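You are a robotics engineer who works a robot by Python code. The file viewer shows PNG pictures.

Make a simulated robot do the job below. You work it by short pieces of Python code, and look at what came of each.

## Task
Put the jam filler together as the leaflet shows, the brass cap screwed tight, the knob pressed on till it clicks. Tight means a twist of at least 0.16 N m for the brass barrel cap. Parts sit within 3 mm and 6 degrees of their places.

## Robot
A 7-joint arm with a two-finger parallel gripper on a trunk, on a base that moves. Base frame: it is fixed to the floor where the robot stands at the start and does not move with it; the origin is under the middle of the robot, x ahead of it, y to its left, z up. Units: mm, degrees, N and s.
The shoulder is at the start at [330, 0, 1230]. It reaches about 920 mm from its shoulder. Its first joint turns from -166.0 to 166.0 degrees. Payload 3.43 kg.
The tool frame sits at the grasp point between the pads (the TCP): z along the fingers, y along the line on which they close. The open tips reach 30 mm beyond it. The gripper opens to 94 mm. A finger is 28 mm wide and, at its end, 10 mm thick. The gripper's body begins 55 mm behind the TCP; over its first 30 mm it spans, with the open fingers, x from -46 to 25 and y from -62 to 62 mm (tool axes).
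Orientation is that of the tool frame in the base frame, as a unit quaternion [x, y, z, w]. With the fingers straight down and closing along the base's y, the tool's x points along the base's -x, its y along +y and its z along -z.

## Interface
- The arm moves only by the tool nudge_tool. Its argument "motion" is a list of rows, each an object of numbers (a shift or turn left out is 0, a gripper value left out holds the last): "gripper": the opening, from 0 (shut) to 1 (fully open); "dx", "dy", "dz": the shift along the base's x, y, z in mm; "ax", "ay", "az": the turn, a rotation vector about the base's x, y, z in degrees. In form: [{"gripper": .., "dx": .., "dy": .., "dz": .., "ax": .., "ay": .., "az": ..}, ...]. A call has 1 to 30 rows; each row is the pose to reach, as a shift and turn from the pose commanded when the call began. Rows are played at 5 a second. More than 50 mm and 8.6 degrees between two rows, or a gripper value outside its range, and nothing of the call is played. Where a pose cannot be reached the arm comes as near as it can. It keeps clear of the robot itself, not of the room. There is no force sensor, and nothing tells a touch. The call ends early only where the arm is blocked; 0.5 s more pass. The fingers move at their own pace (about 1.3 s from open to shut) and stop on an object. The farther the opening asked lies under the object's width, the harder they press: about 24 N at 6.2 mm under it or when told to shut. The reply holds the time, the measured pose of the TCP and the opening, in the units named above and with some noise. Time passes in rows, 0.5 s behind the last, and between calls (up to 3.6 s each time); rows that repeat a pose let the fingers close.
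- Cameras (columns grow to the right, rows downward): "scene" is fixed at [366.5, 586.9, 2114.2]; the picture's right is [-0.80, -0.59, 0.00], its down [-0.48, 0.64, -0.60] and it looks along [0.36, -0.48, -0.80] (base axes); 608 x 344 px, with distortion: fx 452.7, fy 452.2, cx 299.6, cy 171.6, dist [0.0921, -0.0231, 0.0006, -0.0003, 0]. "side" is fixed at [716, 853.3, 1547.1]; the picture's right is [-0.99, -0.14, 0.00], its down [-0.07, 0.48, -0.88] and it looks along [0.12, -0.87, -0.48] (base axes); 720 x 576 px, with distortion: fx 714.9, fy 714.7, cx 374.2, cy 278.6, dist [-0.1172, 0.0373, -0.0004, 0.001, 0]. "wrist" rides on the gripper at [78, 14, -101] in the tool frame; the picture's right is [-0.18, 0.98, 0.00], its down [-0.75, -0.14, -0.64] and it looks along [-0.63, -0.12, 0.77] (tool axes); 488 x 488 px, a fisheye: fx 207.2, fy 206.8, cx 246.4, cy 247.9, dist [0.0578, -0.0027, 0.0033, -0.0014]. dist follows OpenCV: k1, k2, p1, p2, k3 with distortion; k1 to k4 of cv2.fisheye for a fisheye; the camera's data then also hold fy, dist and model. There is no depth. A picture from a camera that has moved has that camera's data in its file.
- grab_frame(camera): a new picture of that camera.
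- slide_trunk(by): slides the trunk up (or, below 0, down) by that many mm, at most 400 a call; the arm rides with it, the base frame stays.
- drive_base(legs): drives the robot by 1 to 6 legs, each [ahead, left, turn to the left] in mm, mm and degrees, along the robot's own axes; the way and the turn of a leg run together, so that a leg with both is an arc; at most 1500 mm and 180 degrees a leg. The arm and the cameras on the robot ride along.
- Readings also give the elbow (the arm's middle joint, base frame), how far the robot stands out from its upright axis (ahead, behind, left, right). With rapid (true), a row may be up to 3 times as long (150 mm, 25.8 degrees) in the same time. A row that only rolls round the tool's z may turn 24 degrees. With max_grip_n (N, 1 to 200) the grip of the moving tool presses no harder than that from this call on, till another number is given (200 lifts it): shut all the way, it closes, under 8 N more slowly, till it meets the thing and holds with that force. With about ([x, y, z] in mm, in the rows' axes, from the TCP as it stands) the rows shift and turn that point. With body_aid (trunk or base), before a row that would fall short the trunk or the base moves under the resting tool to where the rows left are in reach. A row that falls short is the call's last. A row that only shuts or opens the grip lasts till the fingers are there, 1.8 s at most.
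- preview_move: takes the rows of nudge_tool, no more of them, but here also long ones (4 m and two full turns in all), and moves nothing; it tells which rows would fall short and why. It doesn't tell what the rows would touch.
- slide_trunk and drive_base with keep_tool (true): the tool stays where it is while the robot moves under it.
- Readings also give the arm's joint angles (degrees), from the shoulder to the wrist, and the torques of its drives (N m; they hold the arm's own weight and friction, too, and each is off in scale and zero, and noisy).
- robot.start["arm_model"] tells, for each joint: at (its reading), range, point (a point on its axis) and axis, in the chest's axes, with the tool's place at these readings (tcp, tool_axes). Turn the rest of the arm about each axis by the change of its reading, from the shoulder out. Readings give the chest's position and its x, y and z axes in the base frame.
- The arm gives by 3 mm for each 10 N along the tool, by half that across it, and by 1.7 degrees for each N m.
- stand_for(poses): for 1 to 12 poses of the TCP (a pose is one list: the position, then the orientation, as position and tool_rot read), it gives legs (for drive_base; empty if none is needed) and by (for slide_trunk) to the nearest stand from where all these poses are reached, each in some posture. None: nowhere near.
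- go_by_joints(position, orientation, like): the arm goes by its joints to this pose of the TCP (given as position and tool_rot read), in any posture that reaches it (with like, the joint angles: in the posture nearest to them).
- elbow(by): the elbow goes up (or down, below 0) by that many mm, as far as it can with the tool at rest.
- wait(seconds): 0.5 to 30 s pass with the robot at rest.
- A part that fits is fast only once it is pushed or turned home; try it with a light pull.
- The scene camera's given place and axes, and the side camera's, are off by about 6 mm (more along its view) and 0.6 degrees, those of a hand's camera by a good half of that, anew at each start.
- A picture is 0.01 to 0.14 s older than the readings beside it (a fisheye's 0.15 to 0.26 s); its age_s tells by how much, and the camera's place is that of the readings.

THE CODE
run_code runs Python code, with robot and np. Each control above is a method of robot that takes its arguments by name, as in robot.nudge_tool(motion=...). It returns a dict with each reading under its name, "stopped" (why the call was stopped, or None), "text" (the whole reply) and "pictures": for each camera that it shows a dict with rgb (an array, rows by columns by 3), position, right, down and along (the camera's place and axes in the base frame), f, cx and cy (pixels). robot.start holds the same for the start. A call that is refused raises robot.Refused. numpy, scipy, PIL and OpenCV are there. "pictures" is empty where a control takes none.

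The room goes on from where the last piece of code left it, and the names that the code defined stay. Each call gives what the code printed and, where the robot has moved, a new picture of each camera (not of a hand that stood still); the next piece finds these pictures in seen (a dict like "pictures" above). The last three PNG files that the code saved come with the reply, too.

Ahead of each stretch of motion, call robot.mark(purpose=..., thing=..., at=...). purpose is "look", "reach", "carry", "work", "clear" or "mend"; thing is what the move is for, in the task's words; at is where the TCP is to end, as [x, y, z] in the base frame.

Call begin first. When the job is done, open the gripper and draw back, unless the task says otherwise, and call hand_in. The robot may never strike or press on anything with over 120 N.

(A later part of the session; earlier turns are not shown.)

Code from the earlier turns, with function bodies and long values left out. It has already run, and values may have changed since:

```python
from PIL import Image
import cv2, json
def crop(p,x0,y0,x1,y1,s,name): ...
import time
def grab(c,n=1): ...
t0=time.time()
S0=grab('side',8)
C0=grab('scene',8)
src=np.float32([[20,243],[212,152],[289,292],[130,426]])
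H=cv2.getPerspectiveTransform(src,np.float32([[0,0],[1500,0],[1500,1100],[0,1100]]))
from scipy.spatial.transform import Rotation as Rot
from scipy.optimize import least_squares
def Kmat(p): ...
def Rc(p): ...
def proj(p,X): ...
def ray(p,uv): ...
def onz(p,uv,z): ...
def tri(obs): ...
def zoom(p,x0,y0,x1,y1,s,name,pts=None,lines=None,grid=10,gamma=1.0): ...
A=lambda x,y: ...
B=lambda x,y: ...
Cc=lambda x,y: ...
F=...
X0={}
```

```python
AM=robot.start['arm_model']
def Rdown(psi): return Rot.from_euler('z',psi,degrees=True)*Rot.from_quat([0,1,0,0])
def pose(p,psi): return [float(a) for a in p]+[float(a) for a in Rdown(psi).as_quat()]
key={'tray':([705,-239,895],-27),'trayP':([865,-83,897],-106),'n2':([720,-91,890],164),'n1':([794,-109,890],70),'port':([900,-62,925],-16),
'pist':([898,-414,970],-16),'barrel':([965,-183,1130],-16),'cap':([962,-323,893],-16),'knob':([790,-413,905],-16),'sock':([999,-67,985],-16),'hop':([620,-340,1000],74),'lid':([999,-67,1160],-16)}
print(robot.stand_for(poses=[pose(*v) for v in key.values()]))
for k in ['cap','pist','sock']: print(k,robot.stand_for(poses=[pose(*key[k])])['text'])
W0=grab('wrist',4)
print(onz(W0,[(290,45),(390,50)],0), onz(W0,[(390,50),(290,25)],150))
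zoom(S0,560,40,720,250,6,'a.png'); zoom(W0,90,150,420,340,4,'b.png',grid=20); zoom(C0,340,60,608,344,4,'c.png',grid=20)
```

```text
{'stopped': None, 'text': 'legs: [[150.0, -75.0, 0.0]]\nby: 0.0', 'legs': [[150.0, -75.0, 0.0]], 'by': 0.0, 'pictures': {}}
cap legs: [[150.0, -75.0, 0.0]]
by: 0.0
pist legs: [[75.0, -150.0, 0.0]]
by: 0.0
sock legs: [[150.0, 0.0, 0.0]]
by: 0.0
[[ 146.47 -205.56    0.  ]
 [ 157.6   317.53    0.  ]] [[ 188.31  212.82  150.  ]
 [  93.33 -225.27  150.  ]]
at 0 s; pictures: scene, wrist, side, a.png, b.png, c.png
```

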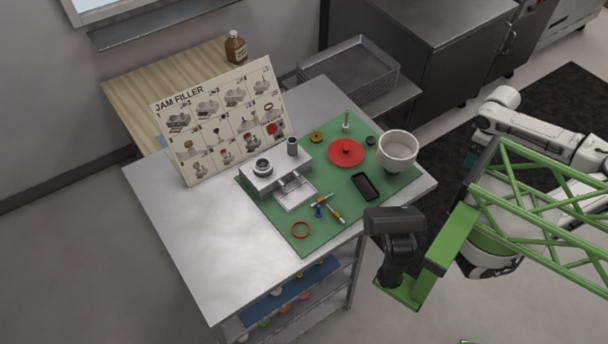

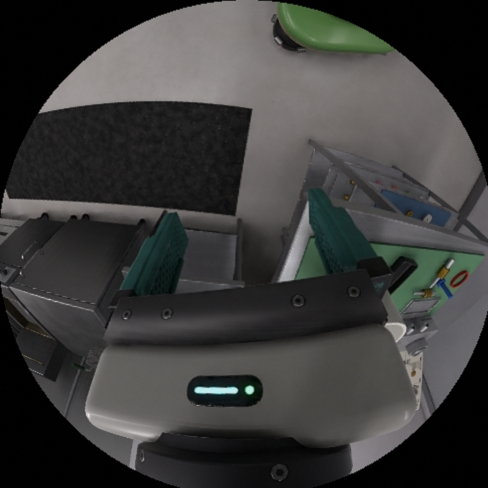

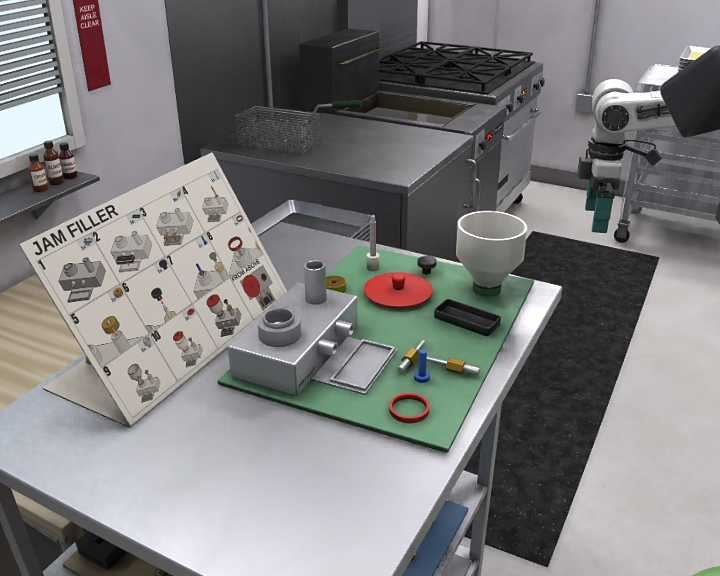

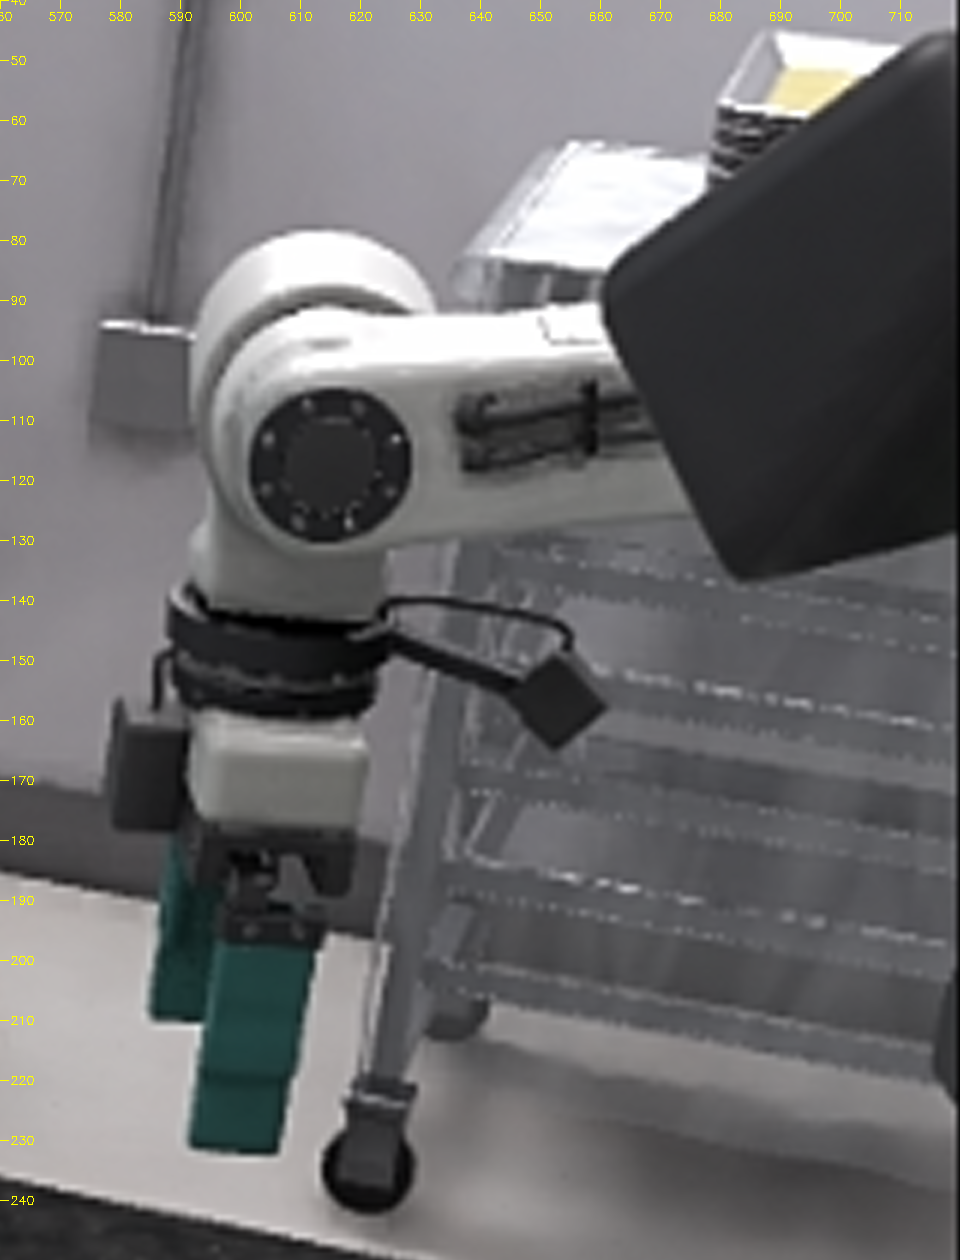

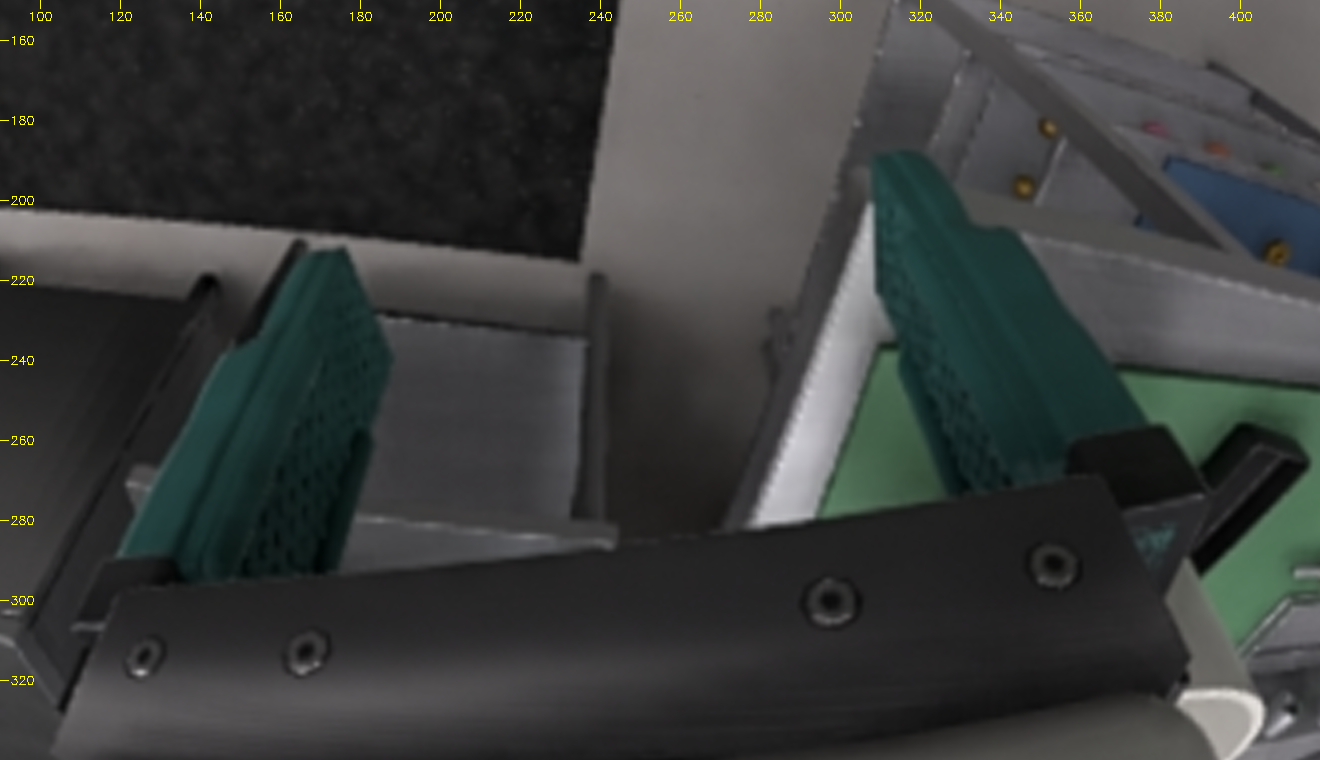

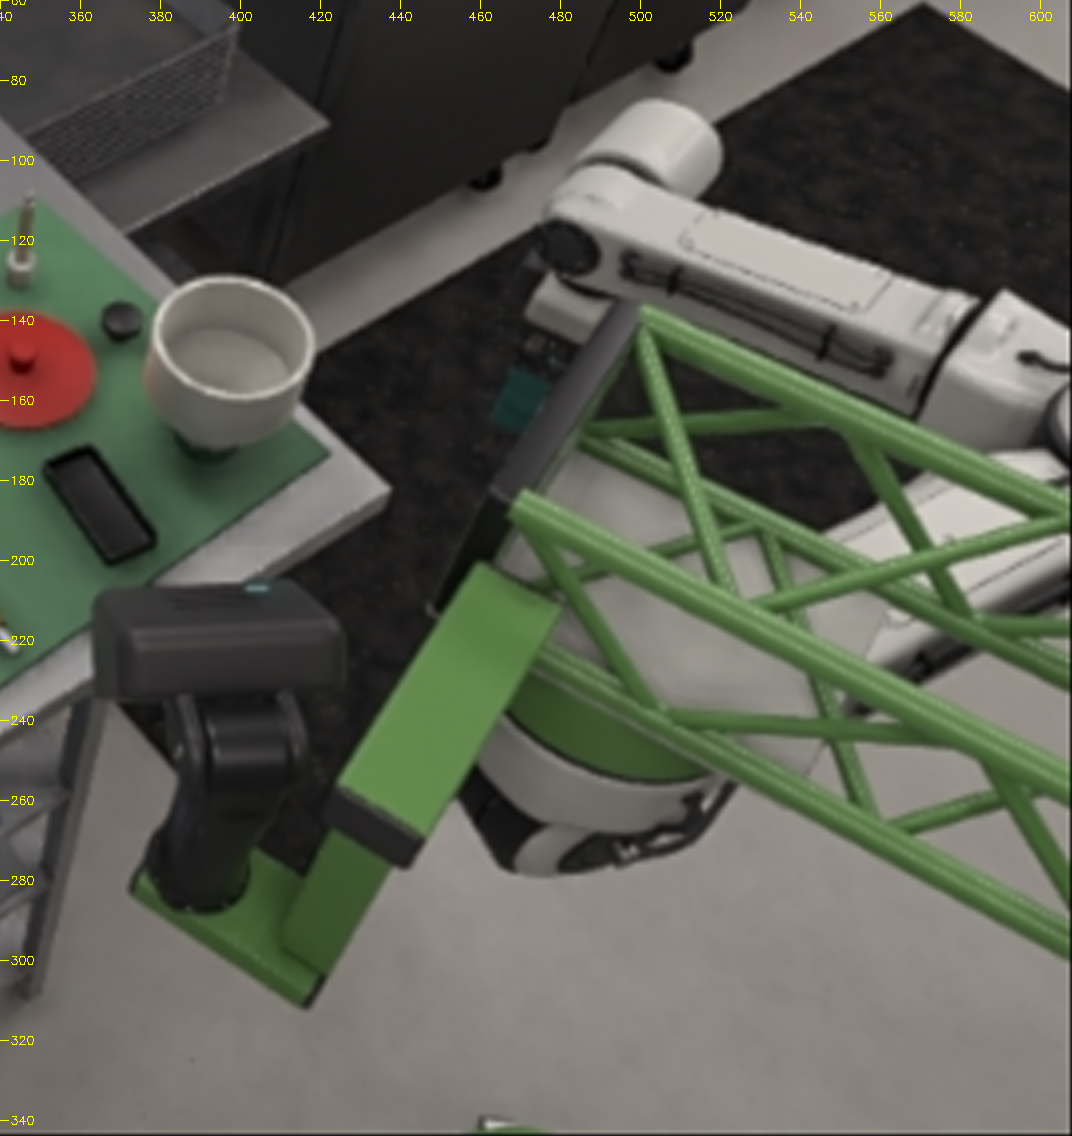

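```python
for i in range(5):
    r=robot.grab_frame(camera='wrist'); p=r['pictures']['wrist']; print(p['position'],np.round(p['right'],4).tolist(),np.round(p['along'],4).tolist(),p['age_s'])
print(r.keys())
at=np.array(AM['at']); PT=np.array(AM['point']); AX=np.array(AM['axis']); AX/=np.linalg.norm(AX,axis=1)[:,None]; RNG=np.array(AM['range'])
def fk(q):
    R=np.eye(3); t=np.zeros(3); pts=[]
    for i in range(7):
        pts.append(R@PT[i]+t)
        Ri=Rot.from_rotvec(AX[i]*np.radians(q[i]-at[i])).as_matrix()
        t=t+R@(PT[i]-Ri@PT[i]); R=R@Ri
    return R@np.array(AM['tcp'])+t,R@np.array(AM['tool_axes']).T,np.array(pts)
def ik(p,R,chest,q0,ez=30):
    def f(q):
        a,b,pts=fk(q); return np.r_[a+chest-p,200*Rot.from_matrix(b@R.T).as_rotvec(),0.02*(pts[3][2]-ez),0.002*(q-q0)]
    s=least_squares(f,q0,bounds=(np.r_[RNG[:6,0],-500],np.r_[RNG[:6,1],500])); return s.x,np.linalg.norm(s.fun[:6]),fk(s.x)[2][3]+chest
for sh in [(430,-60,1230),(480,-75,1230)]:
    print(sh)
    for k,(p,psi) in key.items():
        q,e,el=ik(np.array(p,float),Rdown(psi).as_matrix(),np.array(sh,float),np.array([60,95,-98,100,91,-80,-40.-psi*0]))
        print(k,psi,np.round(q),round(e,1),np.round(el))
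```

```text
[ 382.9 -450.7 1100.6] [0.185, 0.9828, 0.0001] [0.6303, -0.1186, -0.7674] 0.175
[ 382.9 -450.7 1100.6] [0.185, 0.9828, 0.0001] [0.6303, -0.1186, -0.7674] 0.175
[ 382.9 -450.7 1100.6] [0.185, 0.9828, 0.0001] [0.6303, -0.1186, -0.7674] 0.175
[ 382.9 -450.7 1100.6] [0.185, 0.9828, 0.0001] [0.6303, -0.1186, -0.7674] 0.175
[ 382.9 -450.7 1100.6] [0.185, 0.9828, 0.0001] [0.6303, -0.1186, -0.7674] 0.175
dict_keys(['stopped', 'text', 'taken', 'pictures'])
(430, -60, 1230)
tray -27 [  89.   98. -124.  143.   66.  -64.   85.] 0.0 [ 468. -430. 1260.]
trayP -106 [  52.   97. -118.  124.   80.  -63. -181.] 0.0 [ 685. -330. 1260.]
n2 164 [  82.   49. -109.  147.   52. -115. -101.] 4.0 [ 502. -324.  977.]
n1 70 [  61.   98. -123.  136.   70.  -62.    8.] 0.0 [ 638. -368. 1260.]
port -16 [  48.   97. -112.  119.   85.  -67.   86.] 0.0 [ 703. -313. 1260.]
pist -16 [  74.   96. -105.   92.   96.  -74.   32.] 0.0 [ 564. -406. 1260.]
barrel -16 [  55.   93.  -77.  101.   96. -103.   62.] 0.0 [ 670. -344. 1260.]
cap -16 [  57.   98. -122.   87.  101.  -59.   41.] 0.0 [ 660. -352. 1260.]
knob -16 [  87.   97. -116.  111.   88.  -63.   38.] 0.0 [ 480. -428. 1260.]
sock -16 [  41.   96. -102.   98.   94.  -77.   72.] 0.0 [ 733. -275. 1260.]
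hop 74 [119.  95. -98. 147.  86. -81. -46.] 0.0 [ 286. -403. 1260.]
lid -16 [  39.   93.  -72.   94.   94. -108.   72.] 0.0 [ 739. -267. 1260.]
(480, -75, 1230)
tray -27 [ 112.   50. -108.  147.   55. -115.   62.] 15.5 [ 410. -344.  982.]
trayP -106 [  54.   98. -120.  134.   74.  -63. -172.] 0.0 [ 725. -355. 1260.]
n2 164 [  82.   49. -113.  147.   56. -115.  -97.] 39.3 [ 550. -340.  977.]
n1 70 [  62.   98. -127.  145.   63.  -63.   17.] 0.0 [ 680. -388. 1260.]
port -16 [  51.   97. -113.  129.   81.  -68.   95.] 0.0 [ 742. -339. 1260.]
pist -16 [  82.   96. -104.  105.   92.  -75.   38.] 0.0 [ 565. -437. 1260.]
barrel -16 [  61.   93.  -75.  113.   99. -102.   69.] 0.0 [ 692. -380. 1260.]
cap -16 [  65.   97. -119.  101.   92.  -60.   50.] 0.0 [ 667. -396. 1260.]
knob -16 [  95.   97. -116.  120.   83.  -64.   41.] 0.0 [ 482. -447. 1260.]
sock -16 [  45.   96. -101.  110.   92.  -78.   80.] 0.0 [ 767. -311. 1260.]
hop 74 [ 116.  124. -115.  147.   98.  -50.  -55.] 25.4 [ 373. -375. 1425.]
lid -16 [  44.   93.  -71.  106.   98. -108.   80.] 0.0 [ 772. -304. 1260.]
at 0 s; pictures: none, as the robot has not moved
```

```python
for j4 in [2,20,40,60,80,100,120,140,147]:
    q=at.copy(); q[3]=j4; a,b,pts=fk(q); print(j4,np.linalg.norm(pts[5]).round(),np.linalg.norm(a).round())
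for sh in [(330,0,1230),(370,-60,1230),(390,-60,1230)]:
    print(sh)
    for k,(p,psi) in key.items():
        q,e,el=ik(np.array(p,float),Rdown(psi).as_matrix(),np.array(sh,float),np.array([60,95,-98,100,91,-80,-40.-psi*0]))
        print(k,psi,np.round(q),round(e,1),np.round(el))
p0=np.array(robot.start['position'])
rows=[dict(dx=0,dy=0,dz=120),dict(dx=962-p0[0],dy=-323-p0[1],dz=120,az=-16),dict(dx=962-p0[0],dy=-323-p0[1],dz=893-p0[2],az=-16)]
print(robot.preview_move(motion=rows)['text'])
```

```text
2 705.0 767.0
20 717.0 777.0
40 709.0 767.0
60 680.0 735.0
80 631.0 683.0
100 562.0 613.0
120 476.0 527.0
140 376.0 431.0
147 338.0 396.0
(330, 0, 1230)
tray -27 [  80.   97. -119.  122.   80.  -62.   70.] 0.0 [ 425. -359. 1260.]
trayP -106 [  47.   97. -118.  101.   92.  -61. -202.] 0.0 [ 607. -248. 1260.]
n2 164 [  64.   98. -121.  131.   75.  -62.  -96.] 0.0 [ 521. -319. 1260.]
n1 70 [  58.   97. -119.  116.   84.  -61.  -12.] 0.0 [ 556. -295. 1260.]
port -16 [  43.   97. -114.   95.   96.  -66.   65.] 0.0 [ 626. -225. 1260.]
pist -16 [  44.   98. -136.   38.  133.  -71.   -0.] 0.0 [ 617. -236. 1257.]
barrel -16 [  42.   93.  -77.   65.   87. -103.   40.] 0.0 [ 631. -218. 1260.]
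cap -16 [ 33.  80. -97.  23.  92. -78.   7.] 3.4 [ 656. -167. 1163.]
knob -16 [  69.   98. -121.   80.  105.  -61.   20.] 0.0 [ 490. -335. 1260.]
sock -16 [  29.   96. -109.   63.  105.  -76.   47.] 0.0 [ 671. -146. 1260.]
hop 74 [103.  95. -98. 126.  90. -80. -52.] 0.0 [ 281. -368. 1260.]
lid -16 [  26.   92.  -68.   57.   80. -110.   45.] 0.0 [ 677. -132. 1260.]
(370, -60, 1230)
tray -27 [  81.   98. -121.  135.   73.  -63.   83.] 0.0 [ 460. -420. 1260.]
trayP -106 [  46.   97. -118.  112.   86.  -62. -189.] 0.0 [ 652. -302. 1260.]
n2 164 [  59.   98. -124.  139.   68.  -62.  -81.] 0.0 [ 587. -362. 1260.]
n1 70 [  55.   97. -120.  126.   78.  -61.    1.] 0.0 [ 607. -346. 1260.]
port -16 [  42.   97. -112.  106.   91.  -67.   78.] 0.0 [ 668. -281. 1260.]
pist -16 [  64.   96. -108.   77.  101.  -74.   27.] 0.0 [ 567. -375. 1260.]
barrel -16 [  47.   93.  -77.   85.   92. -103.   55.] 0.0 [ 651. -303. 1260.]
cap -16 [  43.   98. -130.   67.  117.  -58.   29.] 0.0 [ 660. -292. 1260.]
knob -16 [  78.   97. -117.  100.   93.  -63.   36.] 0.0 [ 480. -415. 1260.]
sock -16 [  32.   96. -105.   80.   99.  -77.   62.] 0.0 [ 702. -227. 1260.]
hop 74 [108.  95. -98. 140.  87. -81. -42.] 0.0 [ 290. -423. 1260.]
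lid -16 [  30.   93.  -71.   76.   88. -109.   61.] 0.0 [ 707. -217. 1260.]
(390, -60, 1230)
tray -27 [  84.   98. -122.  138.   70.  -63.   84.] 0.0 [ 463. -424. 1260.]
trayP -106 [  48.   97. -118.  116.   84.  -62. -186.] 0.0 [ 663. -313. 1260.]
n2 164 [  61.   98. -125.  142.   65.  -63.  -79.] 0.0 [ 599. -367. 1260.]
n1 70 [  57.   98. -121.  129.   75.  -62.    4.] 0.0 [ 617. -354. 1260.]
port -16 [  44.   97. -112.  110.   89.  -67.   81.] 0.0 [ 680. -293. 1260.]
pist -16 [  67.   96. -107.   83.   99.  -74.   29.] 0.0 [ 565. -388. 1260.]
barrel -16 [  50.   93.  -77.   90.   93. -103.   57.] 0.0 [ 657. -318. 1260.]
cap -16 [  48.   98. -126.   75.  110.  -58.   34.] 0.0 [ 658. -317. 1260.]
knob -16 [  81.   97. -116.  104.   91.  -63.   37.] 0.0 [ 480. -420. 1260.]
sock -16 [  35.   96. -104.   86.   97.  -77.   65.] 0.0 [ 712. -245. 1260.]
hop 74 [111.  95. -98. 142.  87. -81. -43.] 0.0 [ 289. -418. 1260.]
lid -16 [  34.   93.  -72.   82.   90. -109.   65.] 0.0 [ 717. -235. 1260.]
every row is in reach
at 0 s; pictures: scene, wrist, side
```

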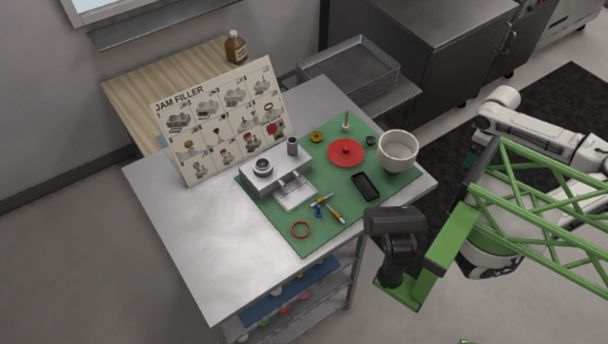

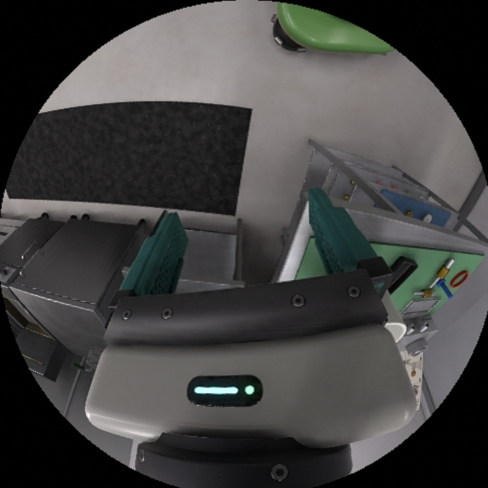

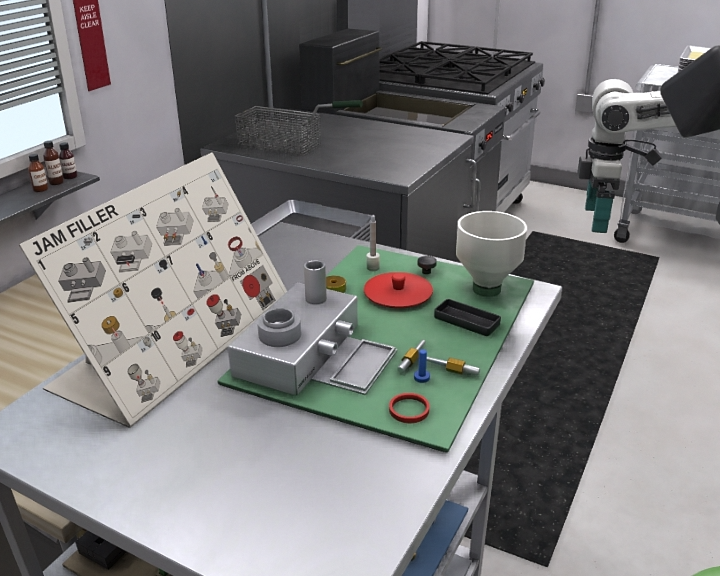

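```python
def circ(c,r,n=72,a0=0,a1=360): 
    a=np.radians(np.linspace(a0,a1,n+1)); return np.c_[c[0]+r*np.cos(a),c[1]+r*np.sin(a),np.full(n+1,c[2])]
def onplane(p,uv,P0,n):
    d=ray(p,uv); o=np.array(p['position']); n=np.array(n,float); return o+d*(((np.array(P0)-o)@n)/(d@n))[:,None]
T0=np.array(robot.start['position']); R0=Rot.from_quat(robot.start['tool_rot']).as_matrix()
for xx in (20,25):
    X=onplane(W0,[(119,298),(365,269),(387,315),(103,340),(87,405),(421,412),(415,425),(95,425)],T0+R0@[xx,0,0],R0[:,0]); print(((X-T0)@R0))
X=onplane(W0,[(176,212.3),(188,239),(166,213),(308,189),(308.5,223),(321,188)],T0+R0@[0,0,30],R0[:,2]); print((X-T0)@R0)
def box(x0,x1,y0,y1,z): return np.array([[x0,y0,z],[x1,y0,z],[x1,y1,z],[x0,y1,z],[x0,y0,z]])
G=[box(-14,14,47,57,30),box(-14,14,-57,-47,30),box(-46,25,-62,62,-55),box(-46,25,-62,62,-85)]
zoom(S0,560,100,680,250,8,'a.png',lines=[g@R0.T+T0 for g in G])
h=X0['hop']
L=[circ(h,61),circ(h-[0,0,65],61),circ([h[0],h[1],860],26),circ([h[0],h[1],880],26)]
a=zoom(S0,430,200,540,340,7,None,lines=L); b=zoom(C0,340,120,450,215,7,None,lines=L)
def hcat(ims,name):
    H=max(i.shape[0] for i in ims); o=np.hstack([np.pad(i,((0,H-i.shape[0]),(0,4),(0,0))) for i in ims]); Image.fromarray(o).save(name)
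hcat([a,b],'b.png')
```

```text
[[  20.    -53.34  -53.69]
 [  20.     48.77  -53.56]
 [  20.     48.44  -73.64]
 [  20.    -51.97  -74.71]
 [  20.    -48.56 -100.03]
 [  20.     47.58 -103.5 ]
 [  20.     44.99 -106.07]
 [  20.    -42.52 -105.48]]
[[  25.    -47.37  -57.86]
 [  25.     45.84  -57.73]
 [  25.     45.54  -76.06]
 [  25.    -46.11  -77.05]
 [  25.    -43.01 -100.15]
 [  25.     44.76 -103.33]
 [  25.     42.39 -105.67]
 [  25.    -37.49 -105.13]]
[[ 13.4  -50.52  30.  ]
 [-12.46 -50.2   30.  ]
 [ 14.61 -58.61  30.  ]
 [ 13.97  46.8   30.  ]
 [-14.81  46.62  30.  ]
 [ 13.5   56.27  30.  ]]
at 0 s; pictures: a.png, b.png
```

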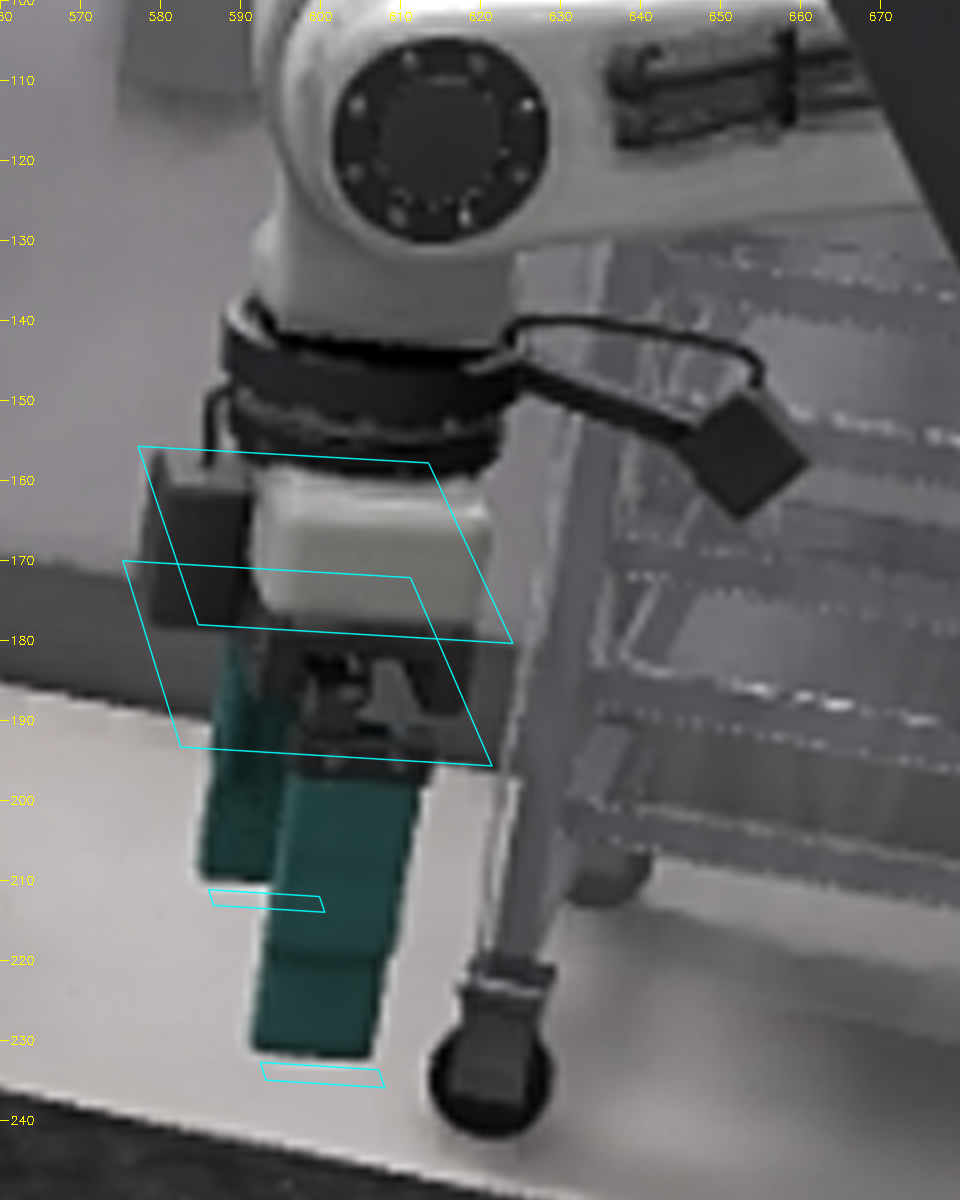

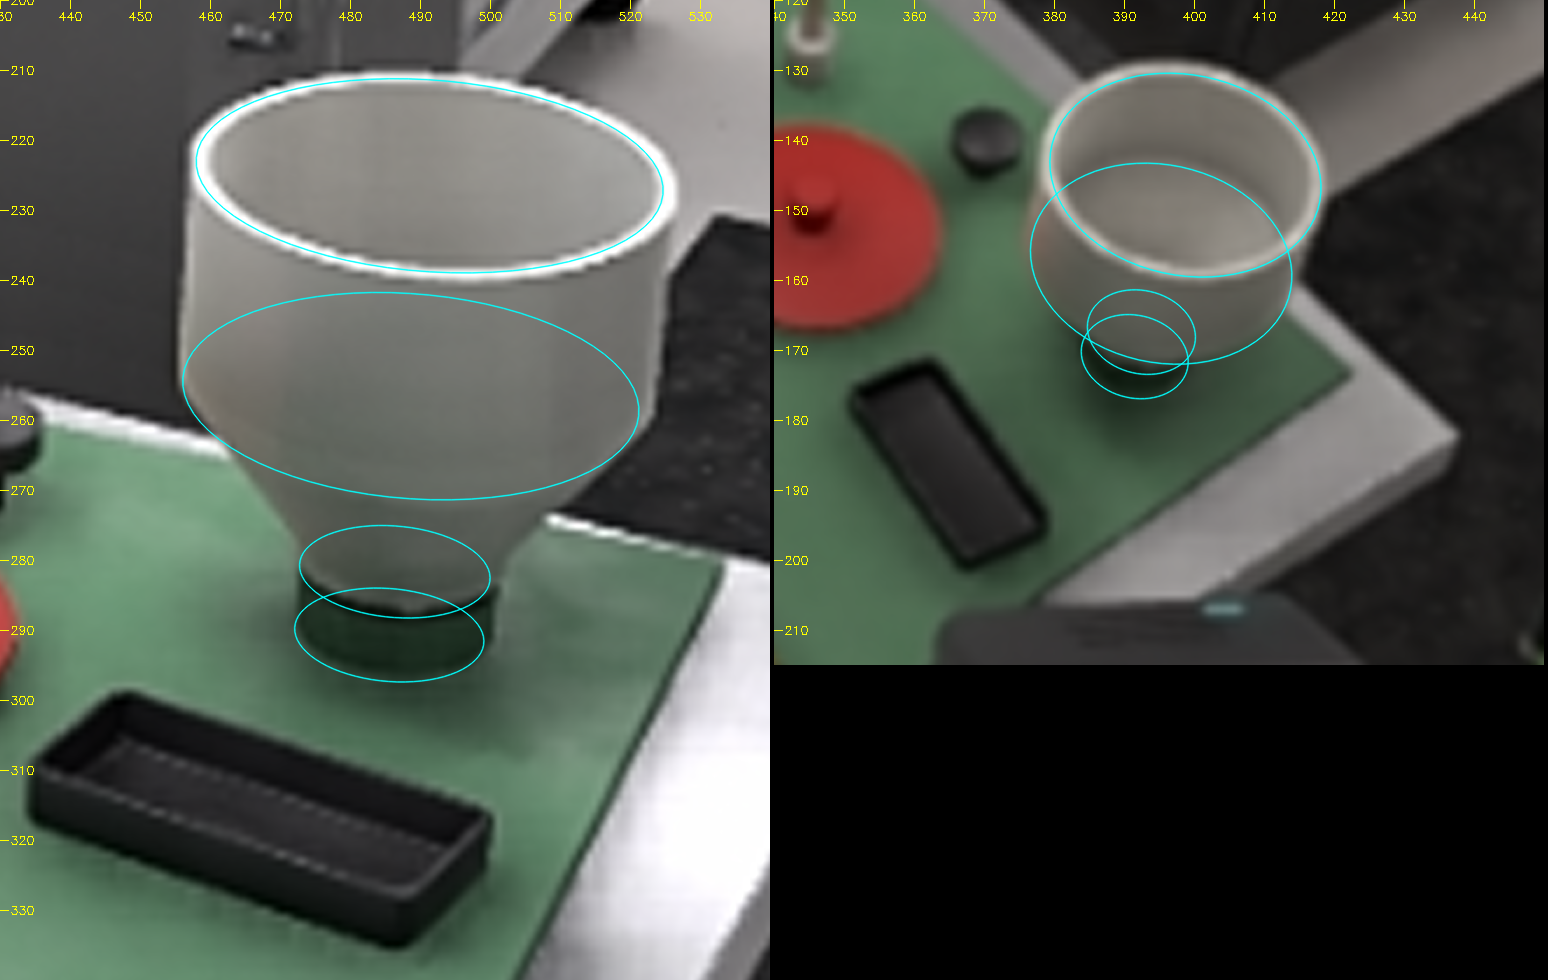

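```python
from scipy.interpolate import PchipInterpolator
LOG=[]; PICS={}
def show(r):
    print({k:r.get(k) for k in('stopped','t','position','tool_rot','finger_gap','joint angles','joint torques','elbow')})
    if r.get('stopped') or 'short' in r['text']: print(r['text'])
def psi_of(R):
    M=R.as_matrix(); return np.degrees(np.arctan2(-M[1,0],-M[0,0]))
CMD={}
def plan(wps,step=40,astep=8.0,ease=True,nmin=2):
    # wps: list of (xyz, psi or None, gap mm or None); smooth path through them from the commanded pose
    Wp=[np.r_[CMD['p'],CMD['psi'],CMD['g']]]
    for w in wps:
        w=list(w)+[None]*(3-len(w))
        Wp.append(np.r_[w[0],Wp[-1][3] if w[1] is None else w[1],Wp[-1][4] if w[2] is None else w[2]])
    Wp=np.array(Wp,float)
    cost=lambda D:np.maximum(np.maximum(np.linalg.norm(D[:,:3],axis=1)/step,abs(D[:,3])/astep),1e-4)
    s=np.r_[0,np.cumsum(cost(np.diff(Wp,axis=0)))]
    Q=PchipInterpolator(s,Wp)(np.linspace(0,s[-1],600)) if len(Wp)>2 else np.linspace(Wp[0],Wp[1],600)
    s=np.r_[0,np.cumsum(cost(np.diff(Q,axis=0)))]; L=s[-1]
    n=max(nmin,int(np.ceil(L+(1.7 if ease and L>1 else 0))))
    v=np.ones(n)
    if ease and n>=4: v[0]=.55; v[-1]=.35; v[-2]=.8
    u=np.cumsum(v)/v.sum()*L
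    return np.array([np.interp(u,s,Q[:,k]) for k in range(5)]).T
def rows_of(Q):
    return [dict(dx=float(q[0]-CMD['p'][0]),dy=float(q[1]-CMD['p'][1]),dz=float(q[2]-CMD['p'][2]),az=float(q[3]-CMD['psi']),gripper=float(np.clip(q[4]/94,0,1))) for q in Q]
def play(Q,quiet=False,**kw):
    global last
    Q=np.array(Q,float)
    for i in range(0,len(Q),30):
        q=Q[i:i+30]; r=robot.nudge_tool(motion=rows_of(q),**kw); last=r
        CMD.update(p=q[-1,:3].copy(),psi=q[-1,3],g=q[-1,4]); LOG.append((q[-1].copy(),{k:v for k,v in r.items() if k!='pictures'}))
        if r['stopped'] or 'short' in r['text']: show(r); raise RuntimeError('stopped')
    if not quiet:
        show(r); print('cmd',CMD['p'],CMD['psi'],'err',np.array(r['position'])-CMD['p'],'rot err',np.degrees((Rot.from_quat(r['tool_rot'])*Rdown(CMD['psi']).inv()).as_rotvec()))
    return r
def go(wps,step=40,astep=8.0,ease=True,nmin=2,quiet=False,**kw): return play(plan(wps,step,astep,ease,nmin),quiet=quiet,**kw)
def snap(name,n=3,cams=('wrist','side')):
    d={c:grab(c,n) for c in cams}; d['r']=LOG[-1][1] if LOG else None; d['cmd']=dict(CMD); PICS[name]=d; return d
robot.mark(purpose='reach',thing='drip tray',at=[705,-239,885])
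r=robot.drive_base(legs=[[40,-60,0]]); print(r['text'])
r0=r
```

```text
t: 1.3
position: [500.1, -527.1, 999.9]
tool_rot: [0.0, 1.0, 0.0, 0.0]
finger_gap: 93.9
joint angles: [124.5, 95.5, -98.2, 118.1, 91.1, -80.2, -6.9]
joint torques: [-0.76, 14.96, 10.68, 1.17, -0.97, -0.04, 0.16]
elbow: [193.8, -386.3, 1260.4]
trunk travel left (down, up): [-425.0, 185.0]
robot x, y, heading: [43.2, -61.0, -0.1]
stands out: [546.0, 450.0, 331.0, 528.0]
chest position: [370.0, -60.3, 1230.5]
chest axes: [[1.0, 0.0, 0.0], [0.0, 1.0, 0.0], [0.0, 0.0, 1.0]]
at 1 s; pictures: scene, wrist, side
```

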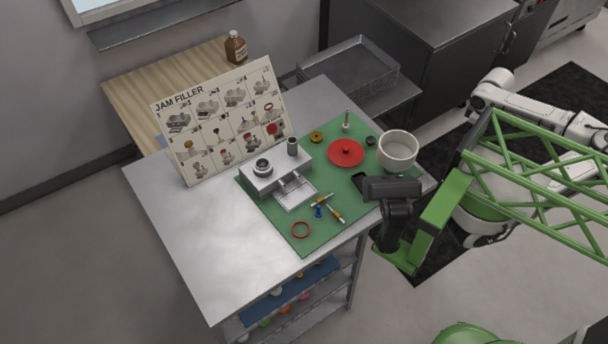

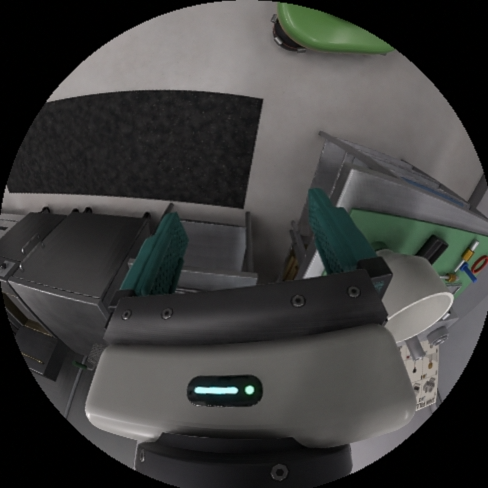

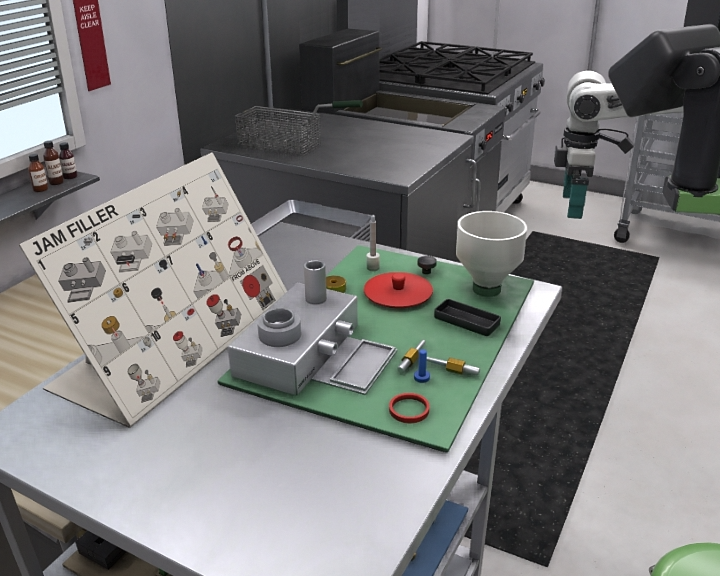

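```python
PICS['p1']={'wrist':grab('wrist',3),'side':grab('side',3),'r':{k:v for k,v in r0.items() if k!='pictures'}}
PICS['p0']={'wrist':W0,'side':S0,'scene':C0,'r':{k:v for k,v in robot.start.items() if k!='pictures'}}
print(PICS['p1']['wrist']['position'])
CMD.update(p=np.array([500.3,-526.7,1000.]),psi=0.,g=94.)
wps=[([550,-478,1058],-6,90),([645,-365,1072],-17,78),([705,-236,1035],-27,68)]
Q=plan(wps); print(Q); print(robot.preview_move(motion=rows_of(Q))['text'])
play(Q); d=snap('tray_hi'); print(d['wrist']['position'])
zoom(d['wrist'],40,20,470,340,3.5,'a.png',grid=20)
```

```text
[ 422.6 -511.5 1101.7]
[[ 509.77 -518.15 1015.42   -1.16   93.39]
 [ 528.15 -500.48 1041.33   -3.39   91.97]
 [ 550.36 -477.62 1058.11   -6.04   89.97]
 [ 575.03 -451.55 1064.12   -8.83   87.31]
 [ 599.38 -424.83 1068.28  -11.5    84.31]
 [ 622.6  -396.94 1070.93  -14.14   81.2 ]
 [ 643.6  -367.26 1071.99  -16.8    78.21]
 [ 661.84 -335.92 1069.4   -19.46   75.46]
 [ 678.04 -304.27 1061.77  -21.99   72.9 ]
 [ 691.94 -272.56 1050.61  -24.39   70.52]
 [ 701.36 -247.15 1039.98  -26.22   68.74]
 [ 705.   -236.   1035.    -27.     68.  ]]
every row is in reach
{'stopped': None, 't': 4.5, 'position': [703.2, -236.8, 1035.0], 'tool_rot': [0.235, 0.972, 0.001, -0.001], 'finger_gap': 67.5, 'joint angles': [87.7, 103.0, -94.7, 139.6, 95.0, -77.1, 77.9], 'joint torques': [-1.24, 12.85, 7.77, 0.88, -0.8, -0.19, 0.2], 'elbow': [420.4, -421.3, 1307.5]}
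cmd [ 705. -236. 1035.] -27.0 err [-1.8 -0.8  0. ] rot err [ 0.14  0.08 -0.18]
[ 641.4 -187.2 1135.6]
at 5 s; pictures: scene, wrist, side, a.png
```

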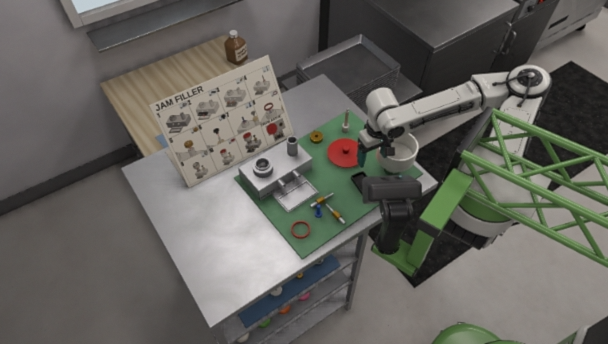

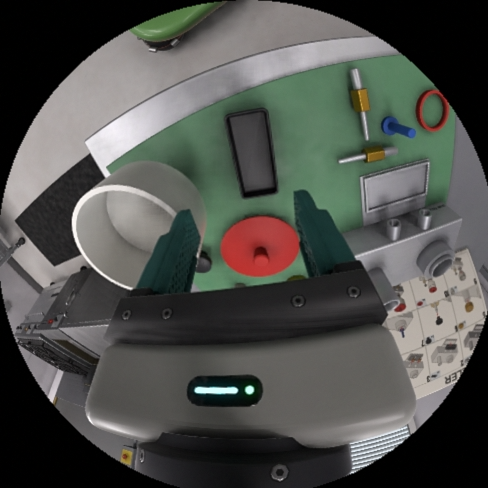

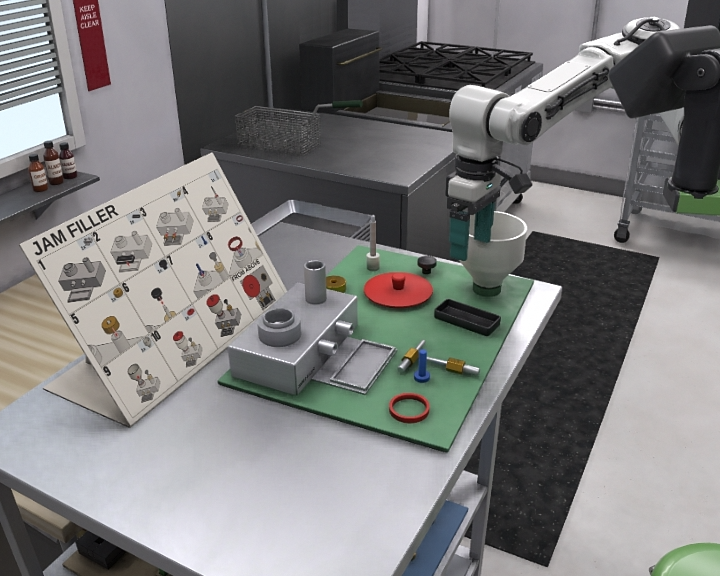

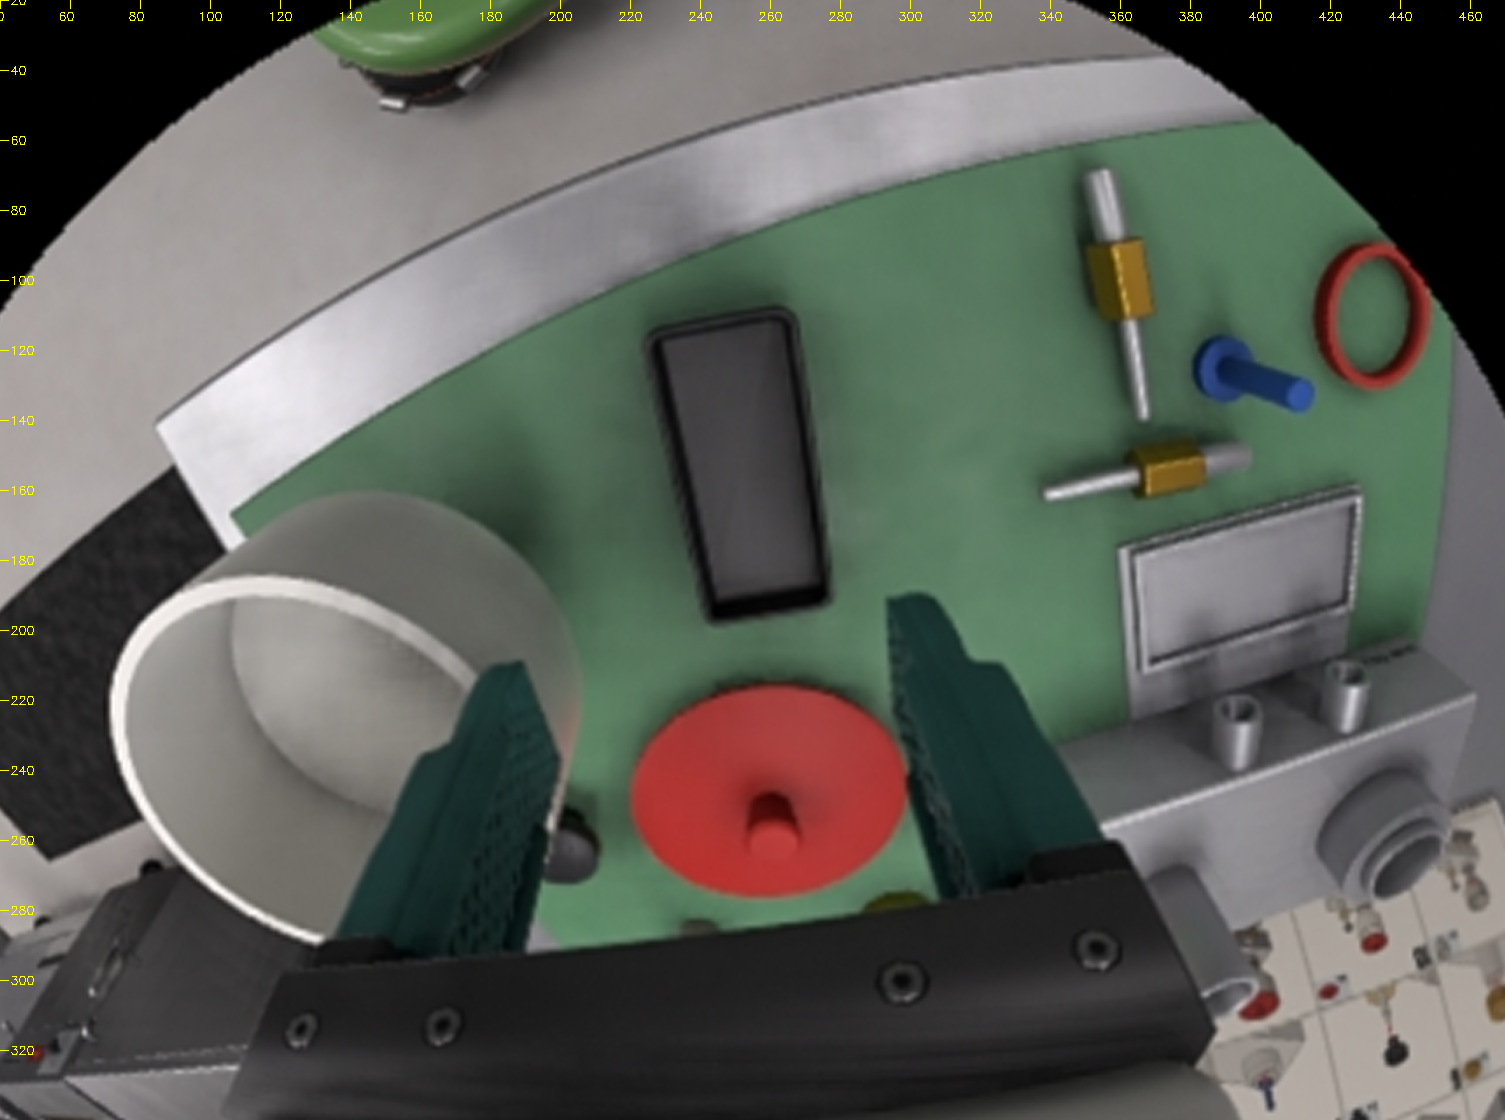

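```python
w=PICS['tray_hi']['wrist']
Wz=lambda x,y:(40+x/3.5,20+y/3.5)
Fw={'matFR':Wz(231,514),'bodyFL':Wz(1474,696),'bodyFLb':Wz(1420,648),'plateFL':Wz(1360,486),'plateFR':Wz(1118,548),'lidknob':Wz(774,840),'valve':Wz(1300,395),'ring':Wz(1377,317),'n1tip':Wz(1045,495),'n1end':Wz(1250,456),'n2end':Wz(1098,172),'port1':Wz(1348,672),'port2':Wz(1240,708),'sock':Wz(1408,868)}
for k,uv in Fw.items():
    X,e=tri([(S0,np.array(F[k][0])),(w,np.array(uv))]); print(k,X,X-X0[k],e)
for z in (868,873,878):
    T=onz(w,[Wz(643,333),Wz(795,303),Wz(833,604),Wz(707,628)],z); print(z,T,T.mean(0),np.linalg.norm(T-np.roll(T,1,0),axis=1))
zoom(w,200,90,310,215,9,'a.png',gamma=.6)
zoom(PICS['tray_hi']['side'],425,150,545,345,6,'b.png',lines=[g@Rdown(-27).as_matrix().T+[704,-236.3,1035] for g in [box(-14,14,33.7,43.7,30),box(-14,14,-43.7,-33.7,30)]])
```

```text
matFR [ 575.52 -386.23  874.21] [-1.78 23.85 12.48] [array([ 1.3, -0.3]), array([1.5, 0.9])]
bodyFL [949.81  22.19 927.66] [-9.07 19.56 10.5 ] [array([1.3, 1.7]), array([0.4, 1.9])]
bodyFLb [951.57  27.78 878.1 ] [-8.93 27.56 21.93] [array([-0.4, -0.4]), array([-0.1, -0.5])]
plateFL [847.87   6.18 872.95] [-6.61 19.12 12.37] [array([1.2, 0.9]), array([0.4, 1.5])]
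plateFR [ 812.37 -115.81  873.97] [-6.26 18.82  9.77] [array([1.7, 1.3]), array([0.7, 2.3])]
lidknob [ 832.3  -305.05  905.15] [-6.43 22.56  7.81] [array([1.4, 1.9]), array([0.4, 2.8])]
valve [766.2  -46.49 922.29] [-5.43 15.77  8.1 ] [array([1.8, 1. ]), array([0.8, 2.7])]
ring [778.13  31.69 877.77] [-5.32 14.74  9.5 ] [array([1.8, 0.9]), array([0.7, 2.1])]
n1tip [ 770.01 -135.59  882.66] [-4.99 18.28  9.72] [array([1.5, 0.9]), array([0.7, 2.1])]
n1end [800.13 -51.35 883.46] [-5.5  19.41 11.69] [array([1.5, 1. ]), array([0.6, 2. ])]
n2end [678.72 -64.21 883.67] [-4.15 15.93  9.33] [array([1.4, 0.3]), array([0.8, 1.8])]
port1 [902.83 -43.66 913.68] [-9.51 22.27 10.91] [array([1.5, 1.7]), array([0.5, 2.3])]
port2 [ 886.63 -100.36  914.21] [-9.51 26.59 12.9 ] [array([1.5, 1.7]), array([0.5, 2.4])]
sock [991.06 -47.2  963.98] [-8.01 19.61  9.32] [array([0.9, 1.6]), array([0.2, 1.7])]
868 [[ 639.29 -219.52  868.  ]
 [ 662.48 -172.69  868.  ]
 [ 765.48 -226.9   868.  ]
 [ 743.41 -273.95  868.  ]] [ 702.66 -223.26  868.  ] [117.49  52.26 116.4   51.97]
873 [[ 639.33 -218.92  873.  ]
 [ 662.09 -172.96  873.  ]
 [ 763.16 -226.16  873.  ]
 [ 741.5  -272.33  873.  ]] [ 701.52 -222.59  873.  ] [115.29  51.28 114.22  51.  ]
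878 [[ 639.37 -218.31  878.  ]
 [ 661.69 -173.23  878.  ]
 [ 760.85 -225.41  878.  ]
 [ 739.6  -270.7   878.  ]] [ 700.38 -221.92  878.  ] [113.09  50.31 112.05  50.03]
at 5 s; pictures: a.png, b.png
```

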